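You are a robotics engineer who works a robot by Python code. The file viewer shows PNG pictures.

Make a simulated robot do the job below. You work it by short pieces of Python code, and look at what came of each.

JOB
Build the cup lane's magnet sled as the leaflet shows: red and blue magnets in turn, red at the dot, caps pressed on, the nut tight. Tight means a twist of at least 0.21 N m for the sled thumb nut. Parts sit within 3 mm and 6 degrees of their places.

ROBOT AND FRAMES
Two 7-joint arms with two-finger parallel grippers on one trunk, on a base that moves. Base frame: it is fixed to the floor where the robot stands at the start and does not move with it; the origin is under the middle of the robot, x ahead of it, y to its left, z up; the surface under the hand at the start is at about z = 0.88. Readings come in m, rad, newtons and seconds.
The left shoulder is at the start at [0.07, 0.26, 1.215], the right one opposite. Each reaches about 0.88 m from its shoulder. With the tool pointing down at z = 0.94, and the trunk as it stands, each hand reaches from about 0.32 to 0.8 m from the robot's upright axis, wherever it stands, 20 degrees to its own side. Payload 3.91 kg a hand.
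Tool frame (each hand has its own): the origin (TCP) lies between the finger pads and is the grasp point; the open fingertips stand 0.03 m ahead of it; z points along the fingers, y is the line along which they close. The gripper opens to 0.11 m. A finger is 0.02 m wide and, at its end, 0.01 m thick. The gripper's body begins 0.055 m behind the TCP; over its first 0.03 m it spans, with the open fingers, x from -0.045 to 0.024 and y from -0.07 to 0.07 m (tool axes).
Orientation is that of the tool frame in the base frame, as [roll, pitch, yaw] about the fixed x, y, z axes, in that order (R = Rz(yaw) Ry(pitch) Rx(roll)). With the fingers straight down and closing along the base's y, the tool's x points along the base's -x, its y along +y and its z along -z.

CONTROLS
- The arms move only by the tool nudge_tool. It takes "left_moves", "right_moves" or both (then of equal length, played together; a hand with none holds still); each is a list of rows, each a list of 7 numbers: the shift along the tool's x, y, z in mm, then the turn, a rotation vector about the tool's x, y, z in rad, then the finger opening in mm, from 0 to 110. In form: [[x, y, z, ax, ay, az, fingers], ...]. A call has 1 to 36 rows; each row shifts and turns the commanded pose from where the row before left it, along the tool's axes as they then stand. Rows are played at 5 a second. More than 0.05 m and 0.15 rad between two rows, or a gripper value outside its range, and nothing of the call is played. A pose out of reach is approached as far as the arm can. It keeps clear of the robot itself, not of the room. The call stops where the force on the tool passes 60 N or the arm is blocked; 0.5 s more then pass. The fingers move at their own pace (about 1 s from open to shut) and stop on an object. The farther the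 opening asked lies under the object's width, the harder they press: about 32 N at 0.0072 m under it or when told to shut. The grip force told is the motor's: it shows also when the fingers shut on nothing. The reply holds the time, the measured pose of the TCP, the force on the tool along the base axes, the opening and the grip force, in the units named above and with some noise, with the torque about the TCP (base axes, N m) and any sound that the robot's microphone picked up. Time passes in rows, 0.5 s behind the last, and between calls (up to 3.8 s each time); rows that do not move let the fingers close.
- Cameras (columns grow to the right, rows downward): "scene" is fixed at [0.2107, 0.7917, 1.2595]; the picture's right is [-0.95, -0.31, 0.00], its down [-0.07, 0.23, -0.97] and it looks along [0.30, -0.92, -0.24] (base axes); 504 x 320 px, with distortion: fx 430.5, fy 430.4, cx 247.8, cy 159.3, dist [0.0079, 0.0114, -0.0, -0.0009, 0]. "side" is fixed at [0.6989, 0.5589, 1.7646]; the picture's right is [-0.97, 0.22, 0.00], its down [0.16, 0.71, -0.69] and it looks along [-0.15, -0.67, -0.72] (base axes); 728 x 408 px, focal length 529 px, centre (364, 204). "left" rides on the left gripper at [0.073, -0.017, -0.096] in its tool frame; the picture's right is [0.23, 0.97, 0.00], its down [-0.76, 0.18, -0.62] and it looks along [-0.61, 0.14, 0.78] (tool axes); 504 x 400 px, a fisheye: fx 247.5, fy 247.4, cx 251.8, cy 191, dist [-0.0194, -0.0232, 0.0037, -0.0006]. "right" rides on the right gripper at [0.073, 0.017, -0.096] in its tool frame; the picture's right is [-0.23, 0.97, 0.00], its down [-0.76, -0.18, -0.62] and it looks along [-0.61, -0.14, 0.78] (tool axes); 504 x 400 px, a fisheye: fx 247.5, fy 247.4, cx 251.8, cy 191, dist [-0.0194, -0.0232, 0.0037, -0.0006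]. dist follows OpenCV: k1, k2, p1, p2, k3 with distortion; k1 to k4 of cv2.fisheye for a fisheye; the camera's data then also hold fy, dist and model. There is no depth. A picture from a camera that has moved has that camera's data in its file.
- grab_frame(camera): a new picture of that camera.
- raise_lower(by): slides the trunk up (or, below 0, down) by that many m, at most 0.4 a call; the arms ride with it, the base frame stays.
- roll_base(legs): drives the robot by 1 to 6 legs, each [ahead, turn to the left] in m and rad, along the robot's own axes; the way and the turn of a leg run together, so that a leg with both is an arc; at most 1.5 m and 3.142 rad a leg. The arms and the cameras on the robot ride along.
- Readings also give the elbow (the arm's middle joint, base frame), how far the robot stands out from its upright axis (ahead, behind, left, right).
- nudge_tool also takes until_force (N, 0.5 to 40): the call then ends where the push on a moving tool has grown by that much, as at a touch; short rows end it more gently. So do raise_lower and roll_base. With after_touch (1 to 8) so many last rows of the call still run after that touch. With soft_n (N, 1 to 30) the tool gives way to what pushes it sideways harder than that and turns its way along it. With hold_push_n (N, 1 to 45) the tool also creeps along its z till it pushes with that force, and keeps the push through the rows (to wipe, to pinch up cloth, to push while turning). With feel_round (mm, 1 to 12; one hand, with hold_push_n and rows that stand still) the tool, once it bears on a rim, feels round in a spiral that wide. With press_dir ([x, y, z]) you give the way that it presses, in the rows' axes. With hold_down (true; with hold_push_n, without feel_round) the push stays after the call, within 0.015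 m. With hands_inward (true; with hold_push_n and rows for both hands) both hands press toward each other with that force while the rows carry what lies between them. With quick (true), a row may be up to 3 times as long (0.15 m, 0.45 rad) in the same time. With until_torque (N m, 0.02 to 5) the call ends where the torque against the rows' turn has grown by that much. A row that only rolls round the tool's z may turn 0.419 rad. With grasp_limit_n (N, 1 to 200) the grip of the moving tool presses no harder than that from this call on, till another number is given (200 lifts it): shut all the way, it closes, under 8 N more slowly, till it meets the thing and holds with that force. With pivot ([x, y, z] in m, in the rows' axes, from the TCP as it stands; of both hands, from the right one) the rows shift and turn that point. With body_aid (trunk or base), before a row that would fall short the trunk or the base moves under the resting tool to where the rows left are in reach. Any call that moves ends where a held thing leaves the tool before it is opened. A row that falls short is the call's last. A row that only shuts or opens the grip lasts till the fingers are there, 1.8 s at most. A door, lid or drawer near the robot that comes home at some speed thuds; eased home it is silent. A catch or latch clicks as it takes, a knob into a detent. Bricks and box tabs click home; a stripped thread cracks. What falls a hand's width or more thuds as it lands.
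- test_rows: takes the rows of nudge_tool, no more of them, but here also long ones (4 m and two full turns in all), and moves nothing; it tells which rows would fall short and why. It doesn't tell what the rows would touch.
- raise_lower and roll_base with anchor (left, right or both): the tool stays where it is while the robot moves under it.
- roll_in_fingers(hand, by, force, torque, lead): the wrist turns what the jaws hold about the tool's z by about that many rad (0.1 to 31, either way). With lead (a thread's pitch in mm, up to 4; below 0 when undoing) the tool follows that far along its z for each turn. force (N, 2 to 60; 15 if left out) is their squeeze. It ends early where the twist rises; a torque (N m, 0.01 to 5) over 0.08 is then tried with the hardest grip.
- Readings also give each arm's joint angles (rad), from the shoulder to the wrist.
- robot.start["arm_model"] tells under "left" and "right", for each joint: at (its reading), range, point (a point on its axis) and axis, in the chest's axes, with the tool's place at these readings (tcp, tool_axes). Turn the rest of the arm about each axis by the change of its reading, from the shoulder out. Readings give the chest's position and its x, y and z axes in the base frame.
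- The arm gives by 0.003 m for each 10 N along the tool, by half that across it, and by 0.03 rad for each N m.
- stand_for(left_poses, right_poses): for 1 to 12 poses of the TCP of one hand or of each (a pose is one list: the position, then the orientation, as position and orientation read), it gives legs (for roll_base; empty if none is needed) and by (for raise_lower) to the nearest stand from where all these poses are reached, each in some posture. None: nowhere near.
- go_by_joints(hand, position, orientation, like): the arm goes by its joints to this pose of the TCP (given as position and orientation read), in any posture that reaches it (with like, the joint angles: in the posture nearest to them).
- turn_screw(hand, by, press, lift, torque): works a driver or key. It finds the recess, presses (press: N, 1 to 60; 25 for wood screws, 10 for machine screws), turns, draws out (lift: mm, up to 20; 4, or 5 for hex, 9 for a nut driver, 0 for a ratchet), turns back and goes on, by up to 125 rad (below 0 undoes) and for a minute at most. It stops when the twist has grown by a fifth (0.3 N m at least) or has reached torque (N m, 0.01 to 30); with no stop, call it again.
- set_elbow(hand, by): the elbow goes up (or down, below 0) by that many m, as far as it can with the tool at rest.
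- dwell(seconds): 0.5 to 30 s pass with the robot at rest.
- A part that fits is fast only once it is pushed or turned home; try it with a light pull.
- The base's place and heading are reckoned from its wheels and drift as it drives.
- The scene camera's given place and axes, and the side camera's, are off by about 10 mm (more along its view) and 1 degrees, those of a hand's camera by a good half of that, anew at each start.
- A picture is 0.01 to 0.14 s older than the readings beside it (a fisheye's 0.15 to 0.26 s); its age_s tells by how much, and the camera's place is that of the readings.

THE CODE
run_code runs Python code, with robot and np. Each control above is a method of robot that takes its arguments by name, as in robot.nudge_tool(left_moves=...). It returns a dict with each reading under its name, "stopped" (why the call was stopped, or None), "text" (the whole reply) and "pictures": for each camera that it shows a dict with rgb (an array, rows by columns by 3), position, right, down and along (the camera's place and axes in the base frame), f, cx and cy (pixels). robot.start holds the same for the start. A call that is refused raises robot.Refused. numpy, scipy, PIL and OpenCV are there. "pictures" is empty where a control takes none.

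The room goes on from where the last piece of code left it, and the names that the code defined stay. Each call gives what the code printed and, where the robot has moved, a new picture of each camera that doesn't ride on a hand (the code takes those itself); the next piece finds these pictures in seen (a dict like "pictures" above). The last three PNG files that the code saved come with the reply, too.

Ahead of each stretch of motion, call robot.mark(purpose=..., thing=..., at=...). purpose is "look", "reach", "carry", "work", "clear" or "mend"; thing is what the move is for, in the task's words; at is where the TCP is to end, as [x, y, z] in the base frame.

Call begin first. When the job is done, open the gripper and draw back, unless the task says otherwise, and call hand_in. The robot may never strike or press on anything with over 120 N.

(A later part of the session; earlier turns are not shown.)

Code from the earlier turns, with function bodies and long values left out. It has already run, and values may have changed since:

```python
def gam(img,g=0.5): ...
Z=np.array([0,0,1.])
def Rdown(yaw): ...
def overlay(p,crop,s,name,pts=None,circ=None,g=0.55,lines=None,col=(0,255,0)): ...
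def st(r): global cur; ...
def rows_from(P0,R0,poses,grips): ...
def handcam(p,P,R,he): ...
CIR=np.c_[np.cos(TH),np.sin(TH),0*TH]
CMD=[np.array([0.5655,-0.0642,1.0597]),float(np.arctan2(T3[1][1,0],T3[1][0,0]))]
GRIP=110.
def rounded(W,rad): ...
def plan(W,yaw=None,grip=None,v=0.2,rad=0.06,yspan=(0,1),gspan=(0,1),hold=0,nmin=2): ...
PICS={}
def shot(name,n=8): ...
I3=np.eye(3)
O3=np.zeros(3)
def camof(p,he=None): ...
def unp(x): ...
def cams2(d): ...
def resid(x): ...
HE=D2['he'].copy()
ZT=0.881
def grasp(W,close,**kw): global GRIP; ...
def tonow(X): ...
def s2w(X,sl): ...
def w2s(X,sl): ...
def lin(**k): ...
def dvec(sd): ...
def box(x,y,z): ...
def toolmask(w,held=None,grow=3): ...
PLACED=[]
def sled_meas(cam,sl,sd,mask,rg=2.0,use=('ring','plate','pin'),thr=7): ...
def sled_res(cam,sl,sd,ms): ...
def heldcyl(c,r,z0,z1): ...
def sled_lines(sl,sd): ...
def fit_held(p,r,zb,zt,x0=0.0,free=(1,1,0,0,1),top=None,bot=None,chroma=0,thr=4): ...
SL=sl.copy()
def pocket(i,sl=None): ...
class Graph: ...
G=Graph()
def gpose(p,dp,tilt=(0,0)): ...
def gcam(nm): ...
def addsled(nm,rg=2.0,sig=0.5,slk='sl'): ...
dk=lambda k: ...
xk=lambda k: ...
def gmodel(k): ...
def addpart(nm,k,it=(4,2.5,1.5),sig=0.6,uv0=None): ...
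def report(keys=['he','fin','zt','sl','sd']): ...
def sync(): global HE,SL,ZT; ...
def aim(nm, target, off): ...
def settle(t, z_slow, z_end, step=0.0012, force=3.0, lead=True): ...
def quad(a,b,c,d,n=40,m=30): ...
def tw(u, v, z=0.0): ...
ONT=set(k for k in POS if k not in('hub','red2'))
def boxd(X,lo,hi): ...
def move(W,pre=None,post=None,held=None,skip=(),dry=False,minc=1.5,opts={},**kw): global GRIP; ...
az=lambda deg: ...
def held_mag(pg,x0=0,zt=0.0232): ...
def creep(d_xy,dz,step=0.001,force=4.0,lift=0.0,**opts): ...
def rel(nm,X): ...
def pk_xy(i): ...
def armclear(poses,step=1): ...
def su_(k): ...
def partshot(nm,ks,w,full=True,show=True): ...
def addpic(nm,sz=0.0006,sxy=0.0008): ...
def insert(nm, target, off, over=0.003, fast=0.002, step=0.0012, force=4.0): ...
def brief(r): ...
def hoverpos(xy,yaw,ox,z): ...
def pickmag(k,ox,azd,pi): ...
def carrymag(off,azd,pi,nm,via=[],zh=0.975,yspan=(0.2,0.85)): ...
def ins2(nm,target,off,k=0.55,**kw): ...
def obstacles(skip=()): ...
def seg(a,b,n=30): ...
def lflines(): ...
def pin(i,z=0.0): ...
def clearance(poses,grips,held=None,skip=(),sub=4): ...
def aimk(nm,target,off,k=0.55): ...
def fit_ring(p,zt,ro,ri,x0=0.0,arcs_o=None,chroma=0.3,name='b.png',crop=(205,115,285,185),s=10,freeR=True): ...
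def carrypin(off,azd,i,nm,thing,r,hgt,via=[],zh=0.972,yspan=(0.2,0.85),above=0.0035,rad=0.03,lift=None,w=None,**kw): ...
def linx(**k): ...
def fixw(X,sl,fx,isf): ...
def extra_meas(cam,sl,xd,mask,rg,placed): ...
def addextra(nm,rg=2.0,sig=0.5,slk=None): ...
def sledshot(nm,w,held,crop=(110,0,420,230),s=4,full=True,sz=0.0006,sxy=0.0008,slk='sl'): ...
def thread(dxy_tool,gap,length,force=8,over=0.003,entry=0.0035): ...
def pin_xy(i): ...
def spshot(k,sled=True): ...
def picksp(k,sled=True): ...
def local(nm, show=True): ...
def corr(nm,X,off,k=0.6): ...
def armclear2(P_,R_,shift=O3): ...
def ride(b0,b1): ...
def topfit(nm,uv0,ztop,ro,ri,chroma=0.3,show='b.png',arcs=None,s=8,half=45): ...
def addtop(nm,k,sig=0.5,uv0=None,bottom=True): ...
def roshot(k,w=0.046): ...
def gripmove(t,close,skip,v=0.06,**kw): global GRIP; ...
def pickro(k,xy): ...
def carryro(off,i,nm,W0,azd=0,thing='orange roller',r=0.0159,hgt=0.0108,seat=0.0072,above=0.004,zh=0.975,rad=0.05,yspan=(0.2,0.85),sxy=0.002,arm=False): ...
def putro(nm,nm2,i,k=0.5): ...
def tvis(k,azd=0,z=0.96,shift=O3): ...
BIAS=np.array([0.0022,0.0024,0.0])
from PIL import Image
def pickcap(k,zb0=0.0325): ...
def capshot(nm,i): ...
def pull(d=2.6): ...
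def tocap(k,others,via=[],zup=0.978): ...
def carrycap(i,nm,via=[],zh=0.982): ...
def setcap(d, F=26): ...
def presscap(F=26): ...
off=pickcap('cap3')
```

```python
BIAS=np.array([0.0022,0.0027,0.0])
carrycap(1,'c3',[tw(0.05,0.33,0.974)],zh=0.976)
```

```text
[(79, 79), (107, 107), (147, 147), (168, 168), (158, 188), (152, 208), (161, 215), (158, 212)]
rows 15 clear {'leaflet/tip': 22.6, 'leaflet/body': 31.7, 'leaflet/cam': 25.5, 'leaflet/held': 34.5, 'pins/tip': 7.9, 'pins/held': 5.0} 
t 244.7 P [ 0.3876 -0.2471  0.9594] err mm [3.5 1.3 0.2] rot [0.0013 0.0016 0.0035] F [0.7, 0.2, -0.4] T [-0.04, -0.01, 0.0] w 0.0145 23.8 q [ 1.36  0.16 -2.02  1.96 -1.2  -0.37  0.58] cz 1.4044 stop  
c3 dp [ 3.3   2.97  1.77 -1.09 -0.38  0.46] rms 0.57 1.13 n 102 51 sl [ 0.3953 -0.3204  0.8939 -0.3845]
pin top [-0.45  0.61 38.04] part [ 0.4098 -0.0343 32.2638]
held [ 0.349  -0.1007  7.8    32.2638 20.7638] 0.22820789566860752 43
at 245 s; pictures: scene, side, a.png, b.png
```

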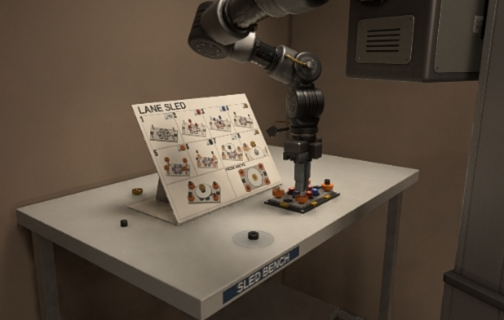

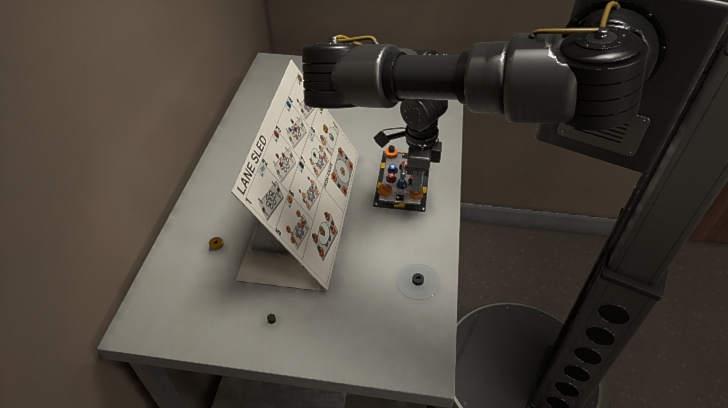

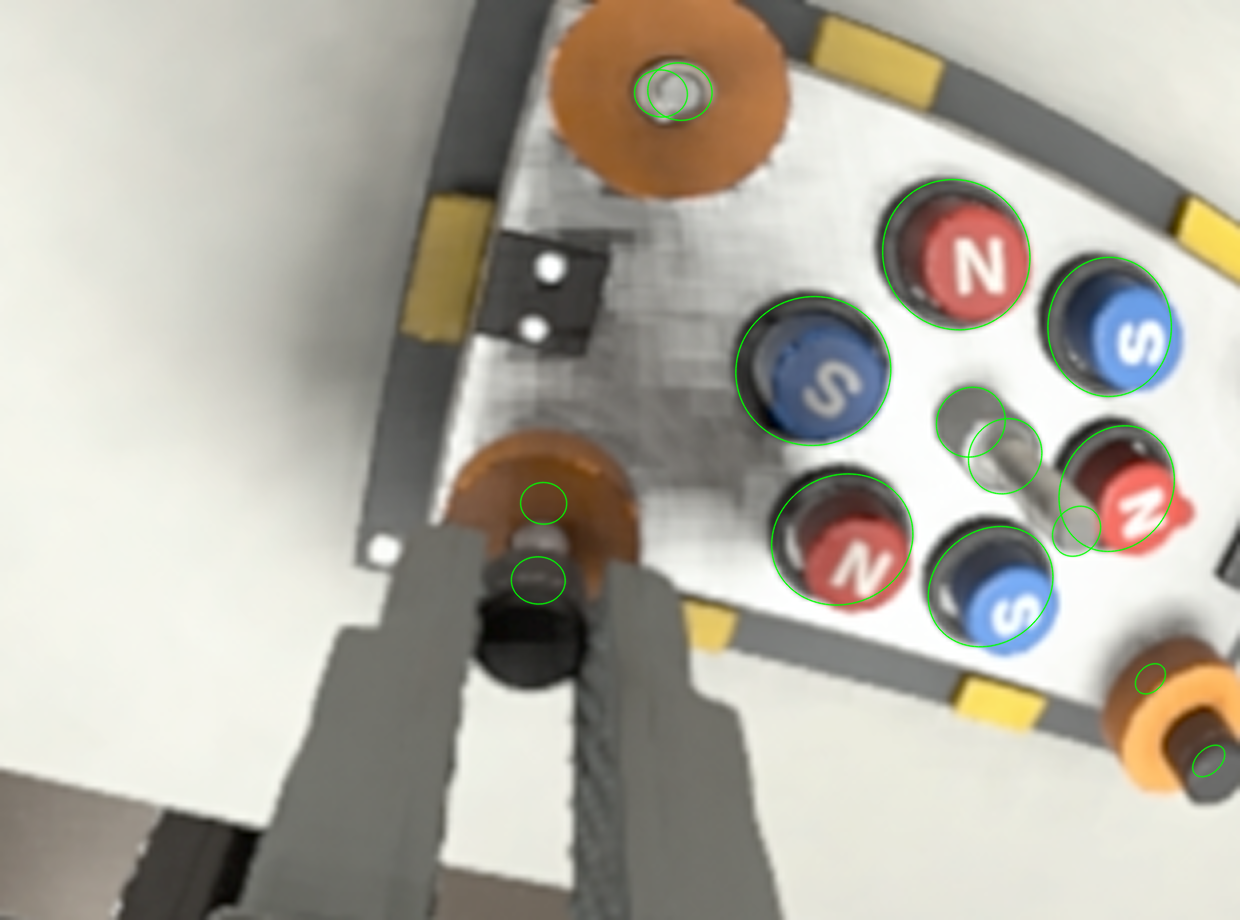

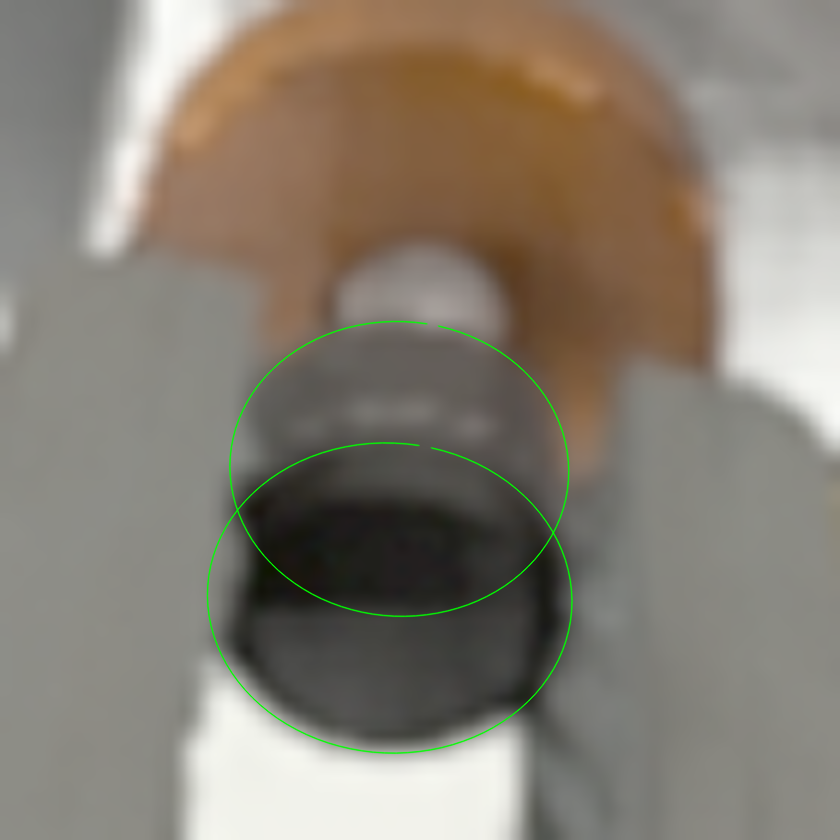

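```python
def setcap(d,F=25):
    Rr=Rdown(CMD[1]); a=CMD[0]+Rr@np.r_[d[:2],0]; zs=list(np.arange(0.001,d[2]+0.0095,0.0018)); 
    poses=[(a-Z*z,Rr) for z in zs]
    r=st(robot.nudge_tool(left_moves=rows_from(CMD[0],Rr,poses,[GRIP]*len(poses)),until_force=10))
    CMD[0]=np.r_[a[:2],poses[-1][0][2] if r['stopped'] is None else r['left_position'][2]]; brief(r)
    depth=SL[2]+0.029+off[2]-r['left_position'][2]; print('depth',depth*1000)
    if depth<0.0048: print('NOT ON'); return False
    return presscap(F)
ok=setcap(np.array([-0.0004,0.0005,0.0055])); capshot('c3b',1)
```

```text
t 246.6 P [ 0.3863 -0.2478  0.9471] err mm [2.7 0.9 1.5] rot [-0.0017 -0.0058  0.0025] F [1.9, 1.8, 5.8] T [0.08, -0.04, -0.02] w 0.0145 23.8 q [ 1.34  0.15 -2.03  1.92 -1.18 -0.39  0.56] cz 1.4041 stop  
depth 8.080151346223087
t 248.7 P [ 0.3868 -0.2465  0.9435] err mm [3.2 2.2 0. ] rot [ 0.0017 -0.0028  0.0005] F [1.2, 1.5, 3.7] T [0.02, -0.07, -0.04] w 0.0145 23.4 q [ 1.33  0.15 -2.03  1.92 -1.18 -0.39  0.54] cz 1.4037 stop stopped in row 8 (left hand): the force on the tool changed by as much as was asked; the c {'heard': 'snap'}
t 249.5 P [ 0.3849 -0.2467  0.9446] err mm [ 1.3  2.  -1.5] rot [ 0.002  -0.0019  0.0025] F [-0.3, -0.2, -3.2] T [0.07, 0.0, -0.02] w 0.0145 23.5 q [ 1.33  0.15 -2.03  1.92 -1.18 -0.39  0.55] cz 1.4043 stop  {'left_mean force': [-0.5, 0.21, -3.85]}
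c3b dp [ 2.55  2.96 -2.11 -0.98  0.01 -0.72] rms 0.66 1.19 n 102 45 sl [ 0.3953 -0.3204  0.8939 -0.3845]
pin top - cap bottom [  0.1602  -0.0957 -11.1938]
held [-1.5527  0.2166  7.8    32.2638 20.7638] 0.49506334901606536 28
at 250 s; pictures: scene, side, a.png, b.png
```

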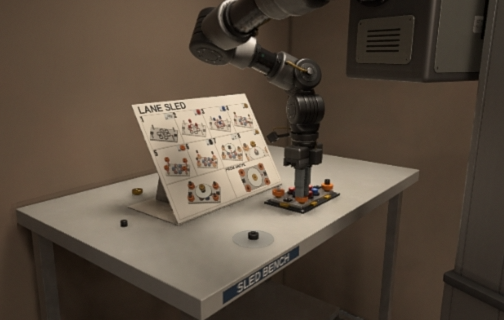

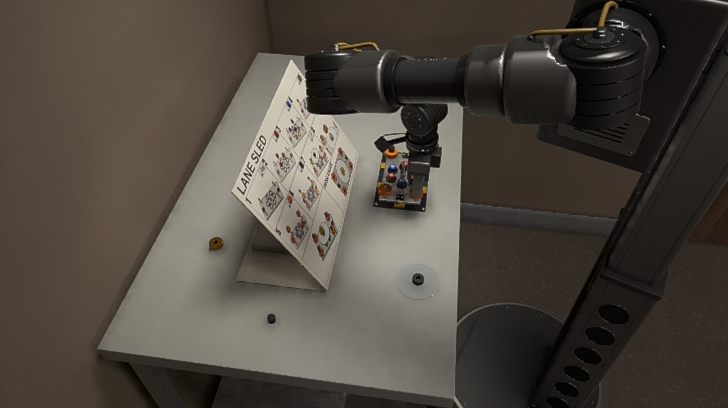

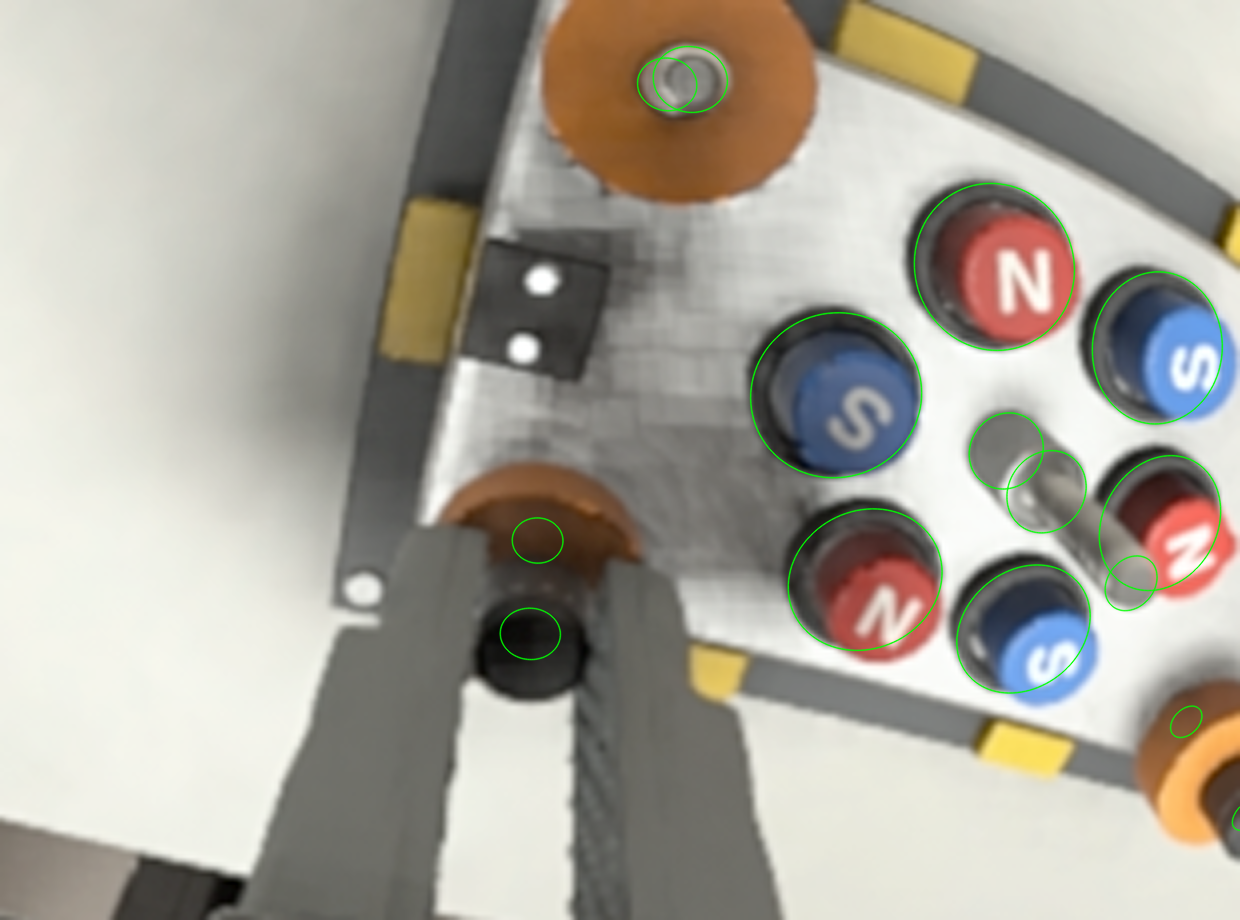

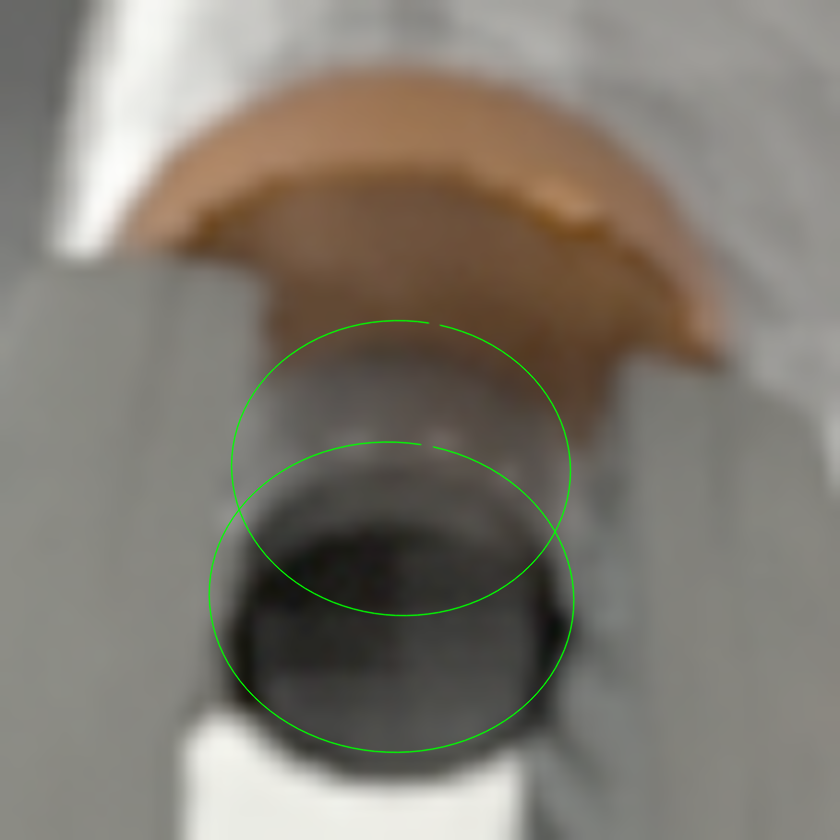

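```python
PLACED.append((*pin_xy(1),0.0078,0.0205,0.0325))
h=hoverpos(G.v['x_cap4'],az(0),-0.0005,0.937)
W=[np.r_[CMD[0][:2],0.972],tw(0.03,0.34,0.97),tw(0.10,0.437,0.968),np.r_[h[:2],0.964],h]
kw=dict(rad=0.05,hold=1,yaw=az(0))
print(armclear(plan(W,**kw)[2],2))
move(W,pre=26,grip=31,gspan=(0.4,0.9),dry=True,**kw)
```

```text
[(153, 209), (149, 210), (154, 194), (177, 178), (160, 160), (132, 132), (98, 98), (46, 46), (34, 34)]
rows 19 clear {'leaflet/body': 22.8, 'pins/tip': 7.7, 'placed/tip': 2.8}
at 250 s; pictures: scene, side
```

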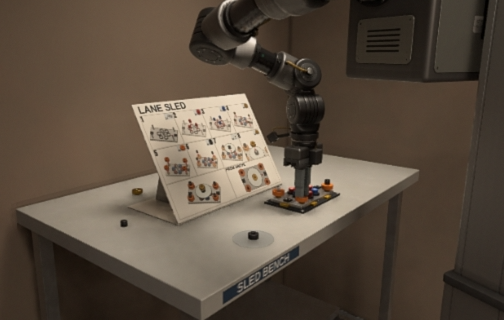

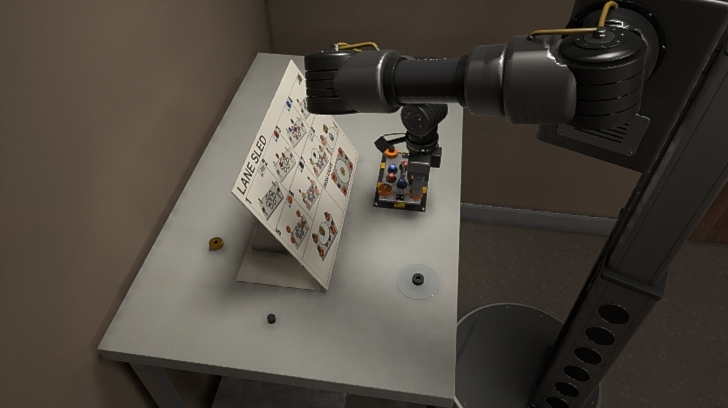

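```python
Wg=W[:-1]+[np.r_[h[:2],0.912]]
print(armclear(plan(Wg,**kw)[2],1))
move(Wg,pre=26,grip=31,gspan=(0.4,0.9),dry=True,skip=['cap4'],**kw)
```

```text
[(153, 209), (151, 214), (149, 210), (146, 201), (154, 193), (170, 185), (176, 176), (168, 168), (156, 156), (141, 141), (129, 129), (113, 113), (86, 86), (55, 56), (36, 36), (31, 31), (30, 30), (30, 30)]
rows 19 clear {'leaflet/body': 23.0, 'pins/tip': 7.7, 'placed/tip': 2.5}
at 250 s; pictures: scene, side
```

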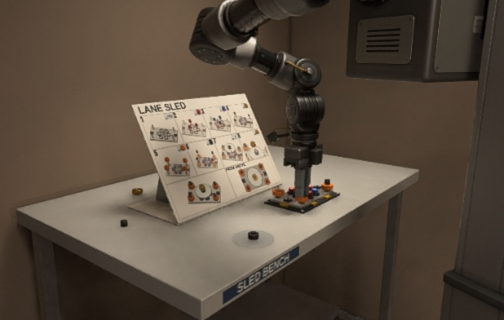

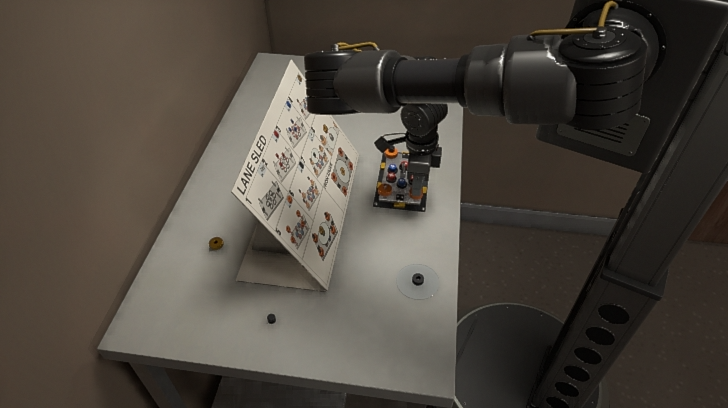

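```python
uv=su_('cap4'); print(uv)
W=[np.r_[CMD[0][:2],0.972],tw(0.03,0.34,0.97),tw(0.10,0.445,0.968),tw(0.208,0.432,0.962),h]
robot.mark(purpose='reach',thing='black cap',at=(h+BIAS).round(4).tolist())
move(W,pre=26,grip=31,gspan=(0.4,0.9),**kw)
partshot('cap4h',['cap4'],0.031,full=False)
```

```text
[0.2125 0.4242]
rows 19 clear {'leaflet/body': 22.8, 'pins/tip': 7.7, 'placed/tip': 2.7} 
t 254.0 P [ 0.7531 -0.0078  0.9372] err mm [3.4 2.1 0.2] rot [ 0.0017 -0.0028  0.0005] F [-0.5, -0.2, 0.2] T [-0.01, 0.01, -0.03] w 0.0308 0.0 q [ 1.41  1.   -2.1   1.45 -0.9  -0.01 -0.74] cz 1.4028 stop  
cap4h dp [1.63 2.22 0.28 0.21 0.03 0.  ] {'cap4': 0.26} rel [-0.27 -0.49 57.35]
at 254 s; pictures: scene, side, a.png
```

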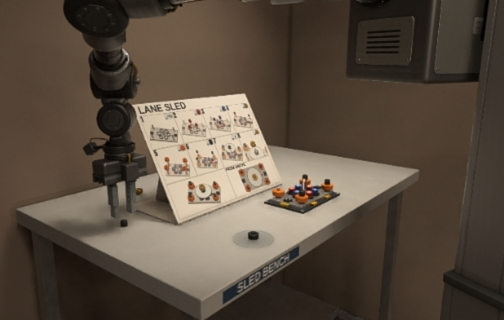

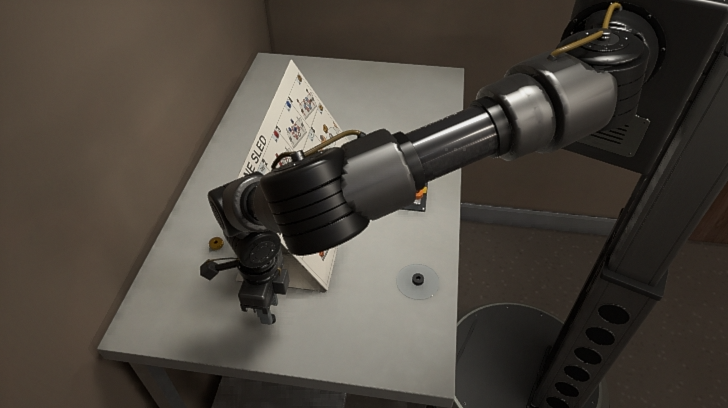

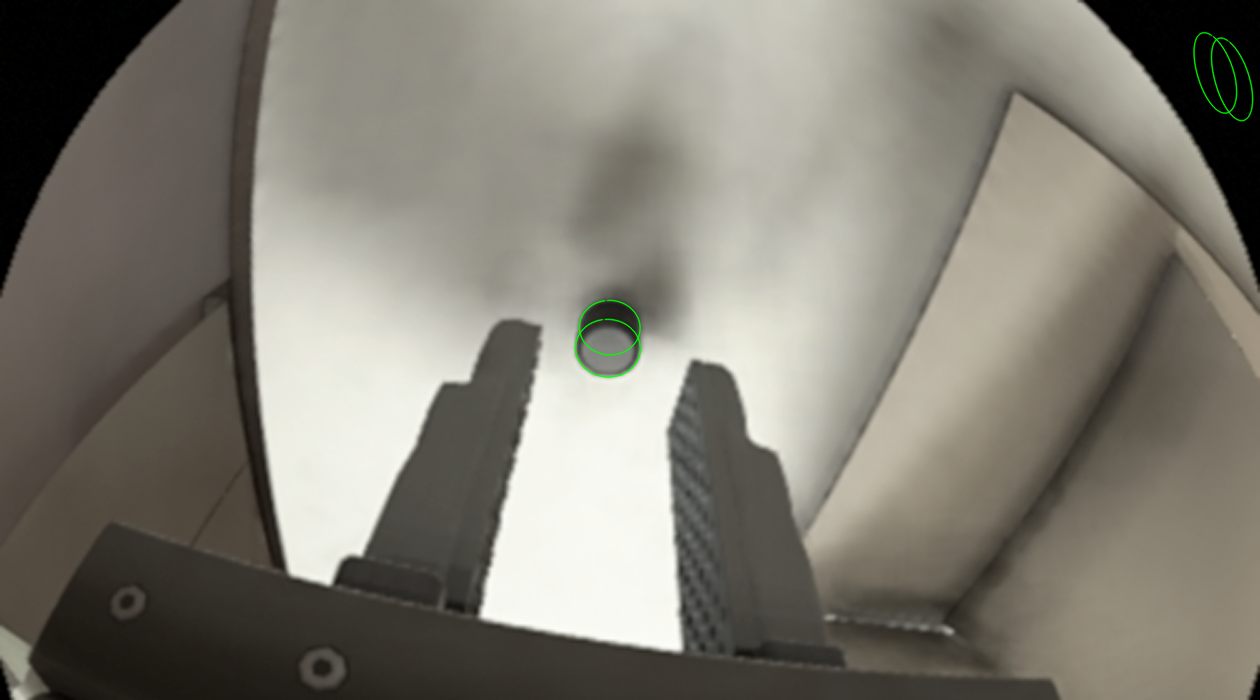

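```python
off=pickcap('cap4'); print(off*1000)
```

```text
corr [  0.2868   0.4828 -24.8511]
clear {'leaflet/body': 22.9}
t 255.8 P [ 0.7522 -0.0084  0.9123] err mm [2.2 1.  0.2] rot [ 0.0039 -0.0026  0.0005] F [0.1, 0.1, -0.5] T [0.01, 0.02, -0.02] w 0.0145 23.4 q [ 1.35  0.97 -2.1   1.39 -0.85 -0.01 -0.75] cz 1.4028 stop  {'left_mean force': [0.11, 0.11, 0.26]}
held [-0.1479 -0.112   7.8    32.3668 20.8668] 0.19364898855830573 34
[-0.1479 -0.056  32.3668]
at 256 s; pictures: scene, side, b.png
```

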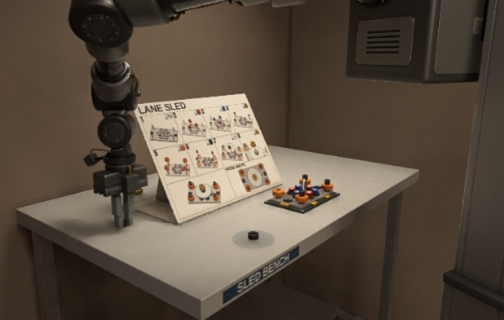

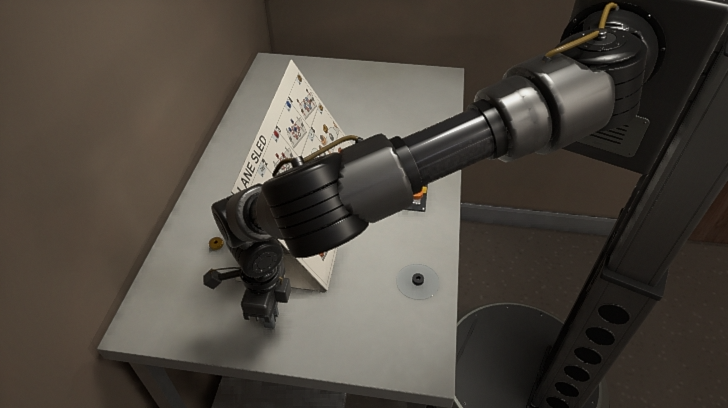

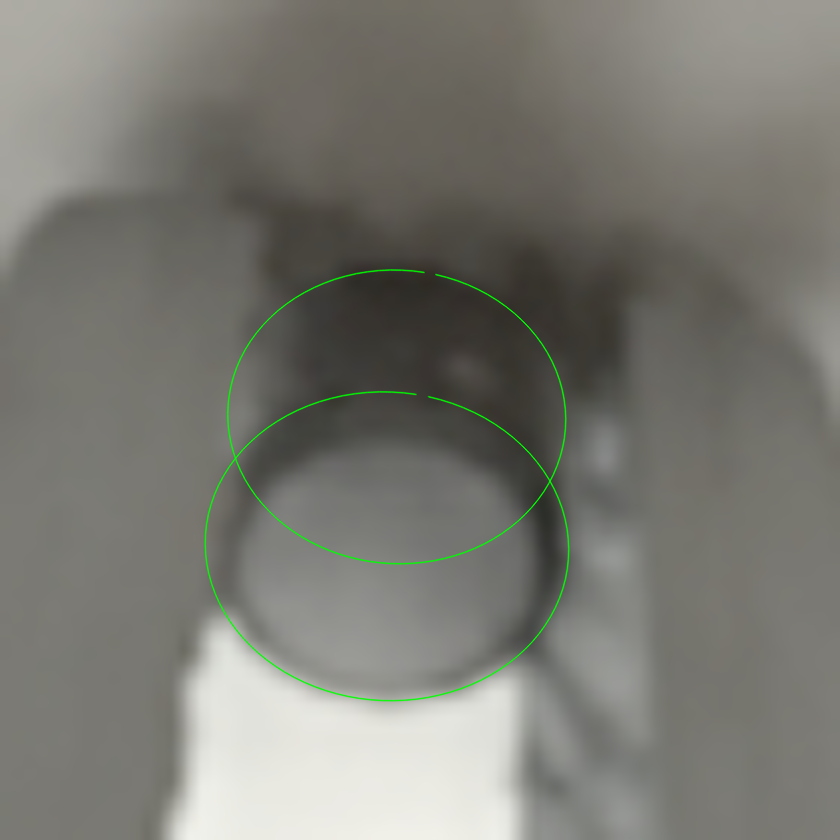

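```python
carryro(off,2,'c4',[tw(0.211,0.428,0.96),tw(0.09,0.445,0.968),tw(0.04,0.34,0.972)],thing='black cap',r=0.0078,hgt=0.012,seat=0.0205,zh=0.976,arm=True)
p=PICS['c4']; cam=handcam(p,O3,I3,HE)
v,rms,n=fit_held(p,0.0078,off[2],off[2]-0.0115,x0=off[0],free=(1,1,0,0,0),chroma=0.3); print('held',v*1000,rms,n)
overlay(cam,(210,110,280,180),12,'b.png',lines=[np.array([v[0],v[1],z])+v[2]*CIR for z in v[3:]],g=0.5)
```

```text
[(32, 32), (60, 60), (117, 117), (138, 138), (152, 152), (154, 154), (156, 156), (156, 156), (149, 149)]
rows 18 clear {'leaflet/body': 23.9, 'pins/tip': 8.0, 'pins/held': 5.0} 
t 259.6 P [ 0.4525 -0.2745  0.9622] err mm [1.2 1.1 2.9] rot [-0.003  -0.0031  0.0005] F [-0.1, 0.0, -0.3] T [-0.01, -0.02, -0.03] w 0.0145 23.6 q [ 1.38  0.24 -1.99  1.78 -1.16 -0.28  0.32] cz 1.407 stop  
c4 dp [ 1.74  2.67  1.59 -0.36  0.07  0.42] rms 0.55 0.96 n 53 35 sl [ 0.3953 -0.3204  0.8939 -0.3845]
pin top [ 0.12 -0.33 37.96] part [-0.1479 -0.056  32.3668]
held [ 0.021  -0.1488  7.8    32.3668 20.8668] 0.250434394889229 43
at 260 s; pictures: scene, side, a.png, b.png
```

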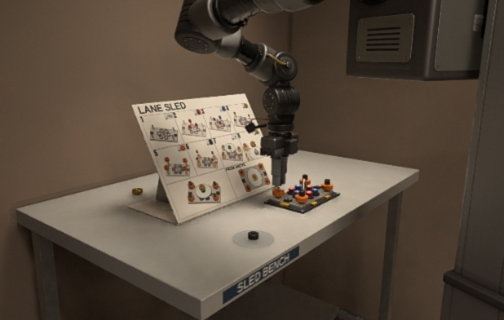

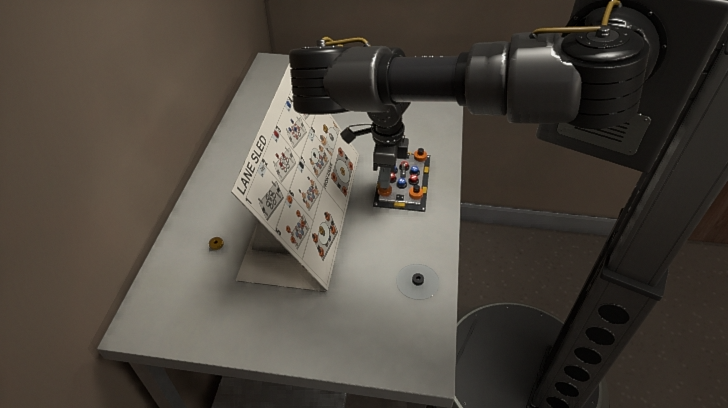

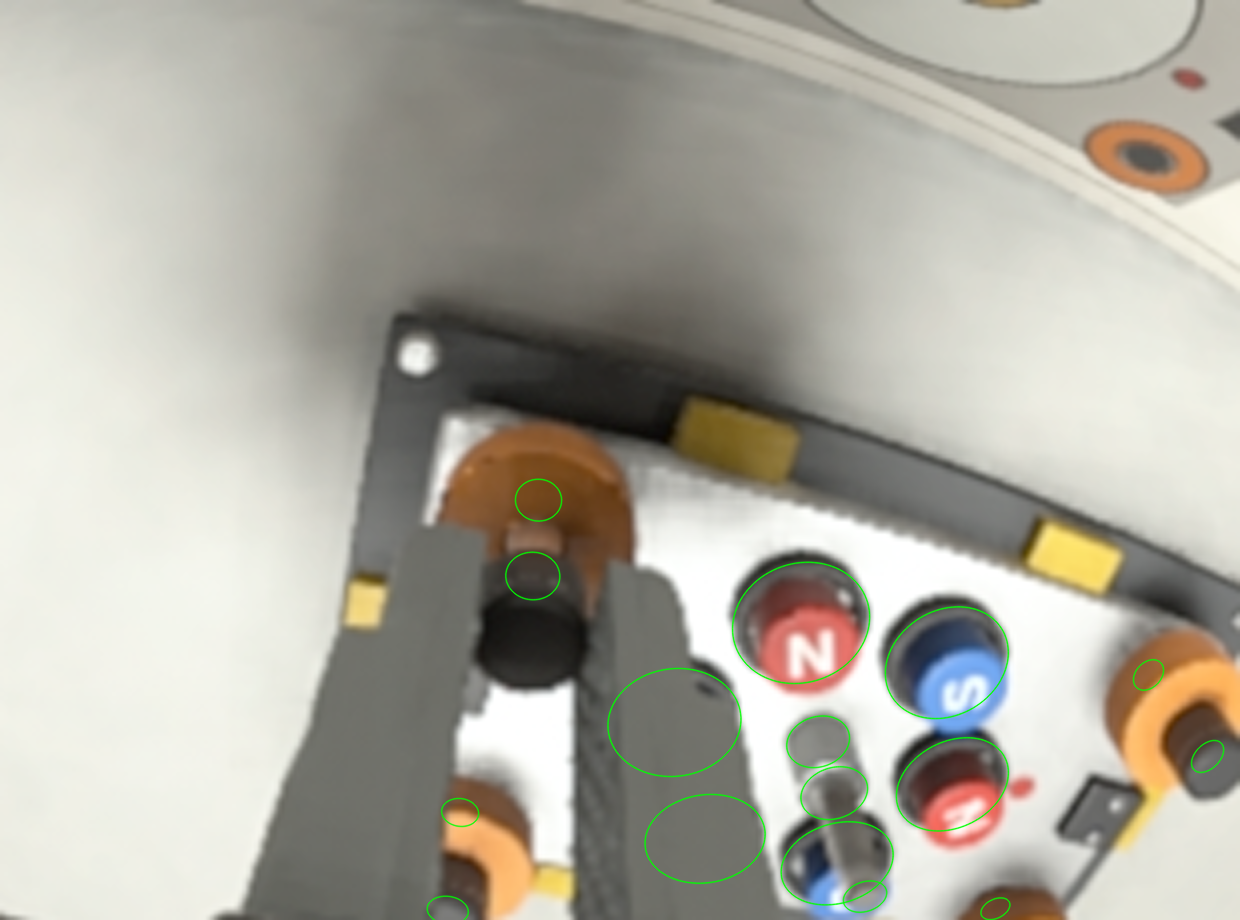

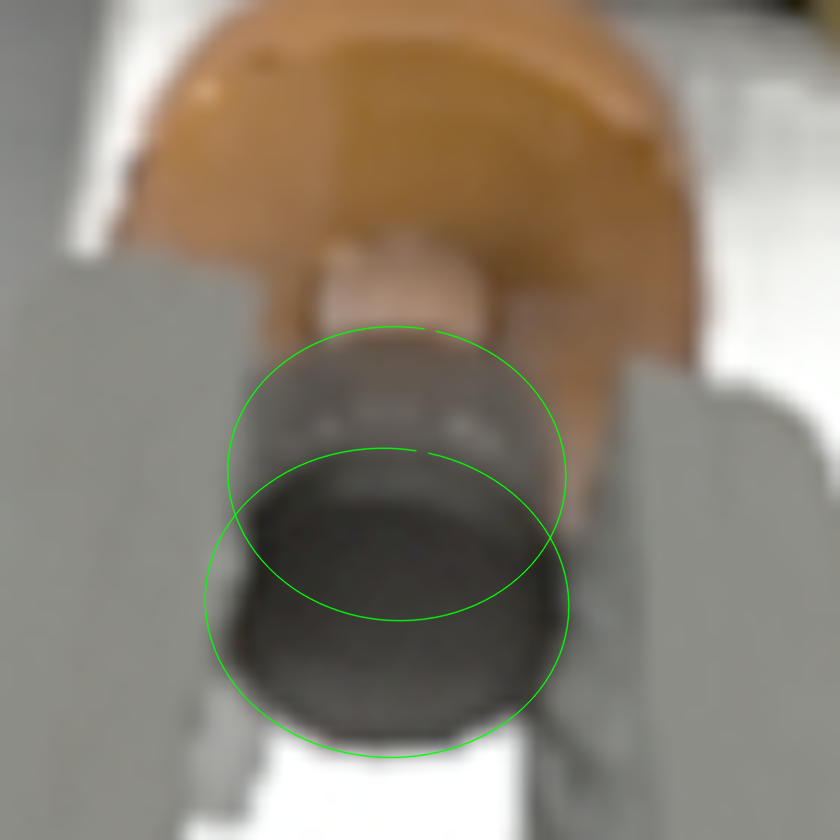

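```python
off[0]=-0.00005
ok=setcap(np.array([0.0,-0.00025,0.0052])); capshot('c4b',2)
```

```text
t 261.5 P [ 0.4535 -0.2752  0.9485] err mm [2.1 0.2 2.8] rot [-0.001  -0.0039  0.0005] F [-0.4, 0.8, 2.9] T [-0.01, 0.03, -0.02] w 0.0145 23.0 q [ 1.36  0.24 -2.    1.75 -1.14 -0.29  0.29] cz 1.4064 stop  
depth 6.783160391738985
t 263.6 P [ 0.453  -0.2735  0.944 ] err mm [1.6 1.9 0. ] rot [-0.0022 -0.0013 -0.0015] F [-1.0, 0.1, 2.8] T [0.01, 0.02, 0.0] w 0.0145 23.4 q [ 1.35  0.24 -1.99  1.74 -1.13 -0.29  0.28] cz 1.4057 stop stopped in row 8 (left hand): the force on the tool changed by as much as was asked; the c {'heard': 'snap'}
t 264.4 P [ 0.453  -0.2735  0.944 ] err mm [ 1.6  1.9 -2.6] rot [-0.0002 -0.0021 -0.0015] F [-0.8, -0.2, -3.7] T [-0.01, 0.01, -0.01] w 0.0145 23.6 q [ 1.35  0.24 -1.99  1.74 -1.13 -0.3   0.28] cz 1.4078 stop  {'left_mean force': [-0.55, -0.05, -2.74]}
c4b dp [ 2.06  2.34 -2.99 -0.23 -0.07  0.47] rms 0.57 1.13 n 49 33 sl [ 0.3953 -0.3204  0.8939 -0.3845]
pin top - cap bottom [ -0.15    -0.134  -11.6668]
held [-1.7557  0.5717  7.8    32.3668 20.8668] 0.4529822711753398 35
at 264 s; pictures: scene, side, a.png, b.png
```

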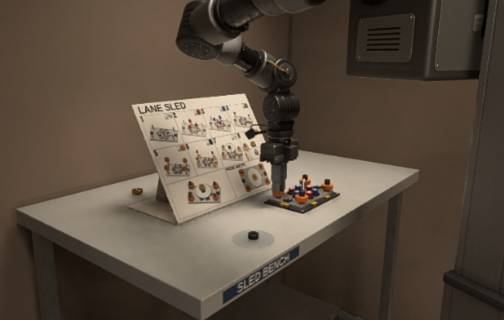

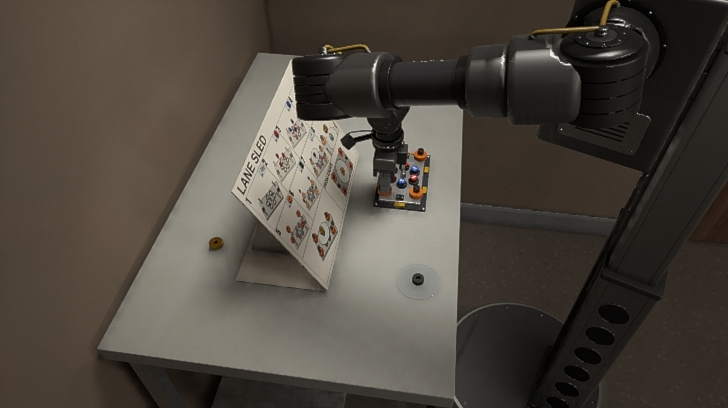

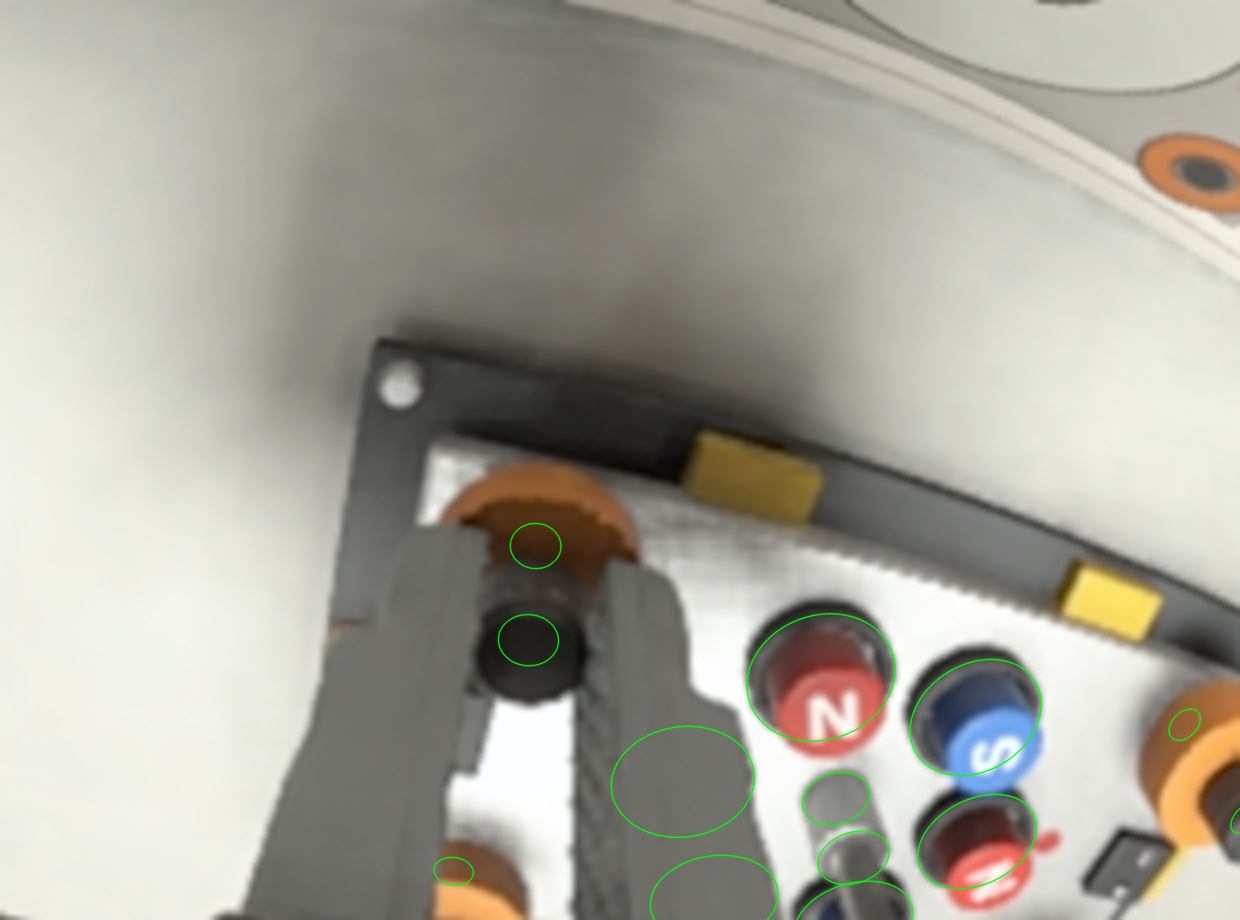

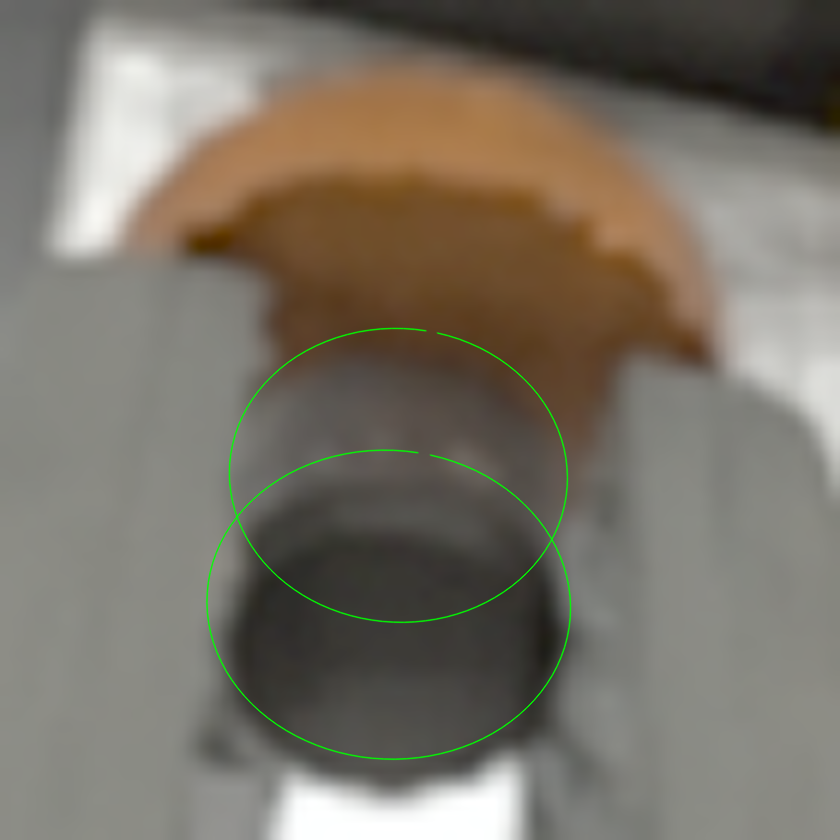

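```python
PLACED.append((*pin_xy(2),0.0078,0.0205,0.0325))
h=hoverpos(G.v['x_disc'],az(0),-0.0005,0.943)
W=[np.r_[CMD[0][:2],0.974],np.r_[h[:2],0.968],h]
kw=dict(rad=0.05,hold=1,yaw=az(0))
print(armclear(plan(W,**kw)[2],2))
robot.mark(purpose='reach',thing='clear cover',at=(h+BIAS).round(4).tolist())
move(W,pre=26,grip=40,gspan=(0.4,0.9),**kw)
partshot('disch',['disc','hub'],0.04,full=False)
im=PICS['disch']['rgb']; Image.fromarray(gam(im[95:185,200:290],0.55).astype(np.uint8)).resize((900,900),Image.BICUBIC).save('c.png')
```

```text
[(146, 146), (156, 171), (153, 196), (167, 198), (185, 194), (182, 193)]
rows 12 clear {'pins/tip': 7.8, 'placed/tip': 2.3} 
t 267.3 P [ 0.4504 -0.0294  0.9408] err mm [ 1.4  0.8 -2.2] rot [-0.0002 -0.0021  0.0005] F [-0.2, -0.1, 0.0] T [-0.01, 0.04, 0.0] w 0.04 0.0 q [ 1.21  0.77 -2.13  2.33 -1.1  -0.74  0.26] cz 1.4074 stop  
disch dp [ 2.47  1.36 -0.36  0.11 -0.35 -0.03] {'disc': 1.48, 'hub': 0.43} rel [-1.4  -1.12 62.7 ]
at 267 s; pictures: scene, side, a.png, c.png
```

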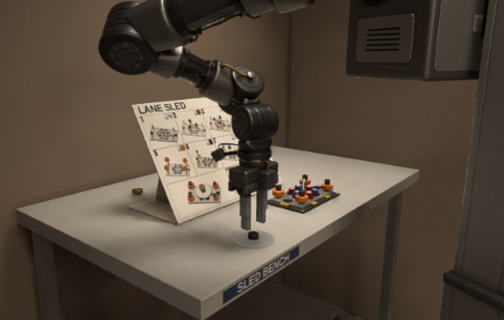

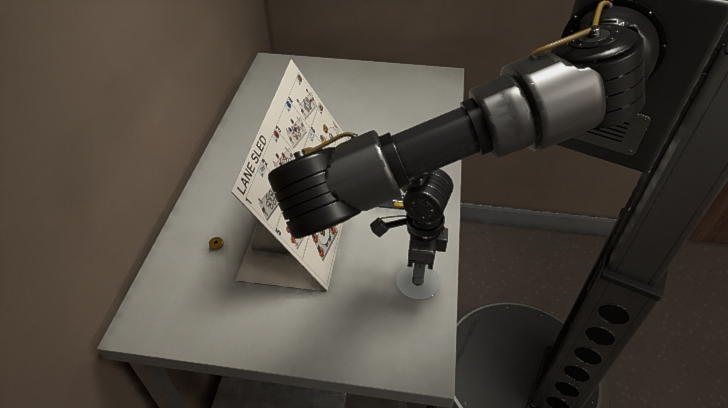

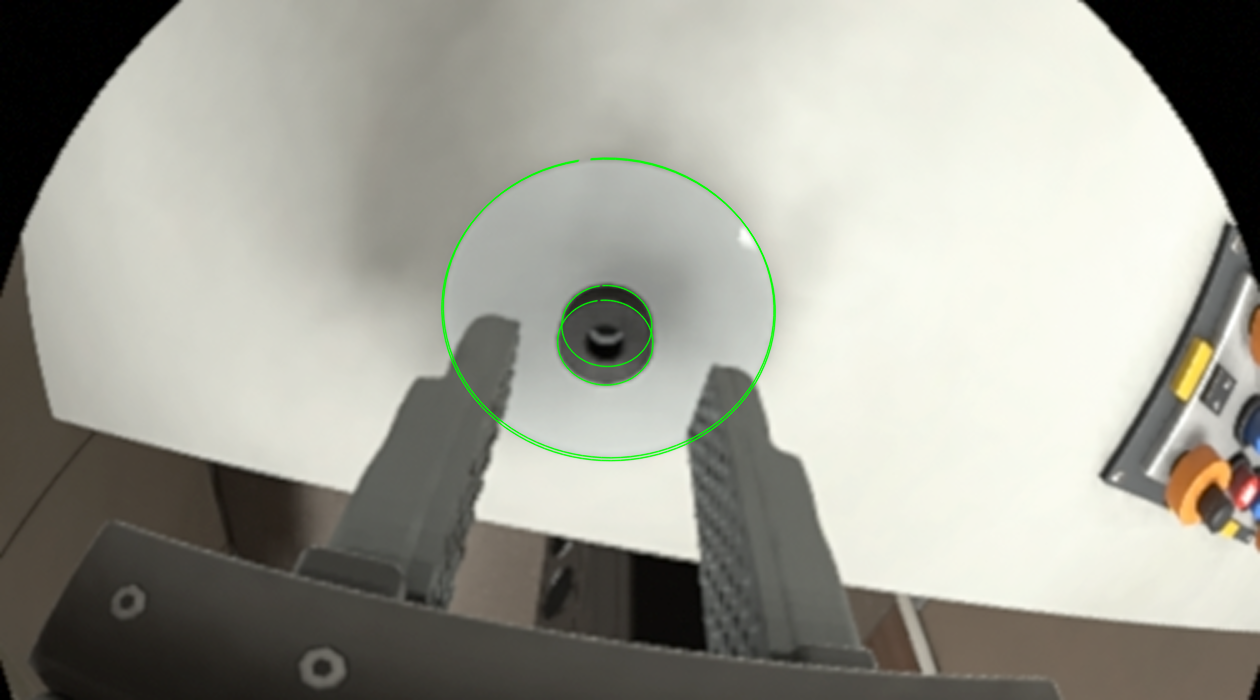

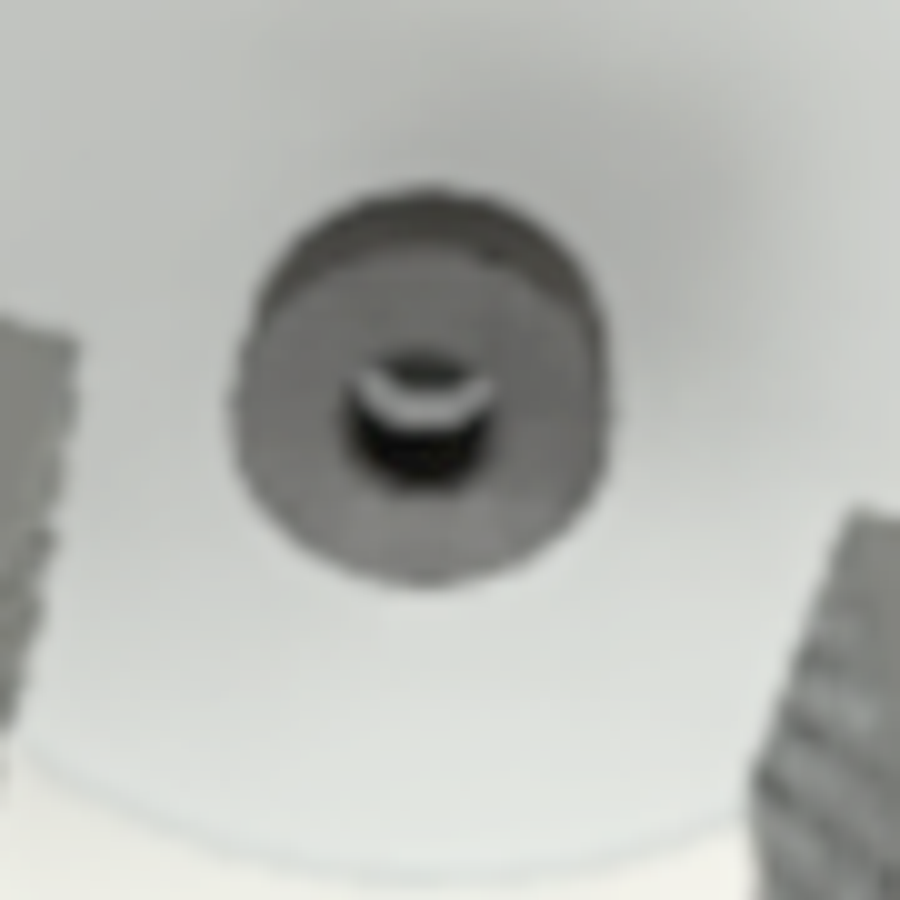

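```python
zb0=0.0352
t=aim('disch',np.r_[G.v['x_disc'],ZT],np.array([-0.0002,0,zb0])); print('corr',(t-CMD[0])*1000)
robot.mark(purpose='reach',thing='clear cover',at=(t+BIAS).round(4).tolist())
gripmove(t,15,['disc'],grip=35); ONT.discard('disc')
pg=shot('discg'); pg['mask']=toolmask(0.023)
zb=0.5*zb0+0.5*(pg['rd'][0][2]-ZT)
v=fit_ring(pg,zb-0.0127,0.0118,0.0046,arcs_o=np.r_[np.arange(135,226,5),np.arange(-45,46,5)],crop=(200,105,290,195),s=9)
off=np.array([v[0],v[1]*0.5,zb]); print(off*1000)
```

```text
corr [ -0.6348   1.469  -27.5074]
clear {'parts/tip': 4.6}
t 269.8 P [ 0.4502 -0.0282  0.9143] err mm [ 1.9  0.5 -1.2] rot [-0.0006 -0.003   0.0005] F [-0.1, -0.6, 0.0] T [0.05, -0.02, 0.01] w 0.0223 31.9 q [ 1.13  0.78 -2.12  2.25 -1.03 -0.76  0.14] cz 1.4074 stop  {'left_mean force': [-0.09, 0.16, 0.24]}
ring [-0.36 -0.11 11.98  4.95] rms 0.41 69
[-0.3571 -0.0567 34.9981]
at 270 s; pictures: scene, side, b.png
```

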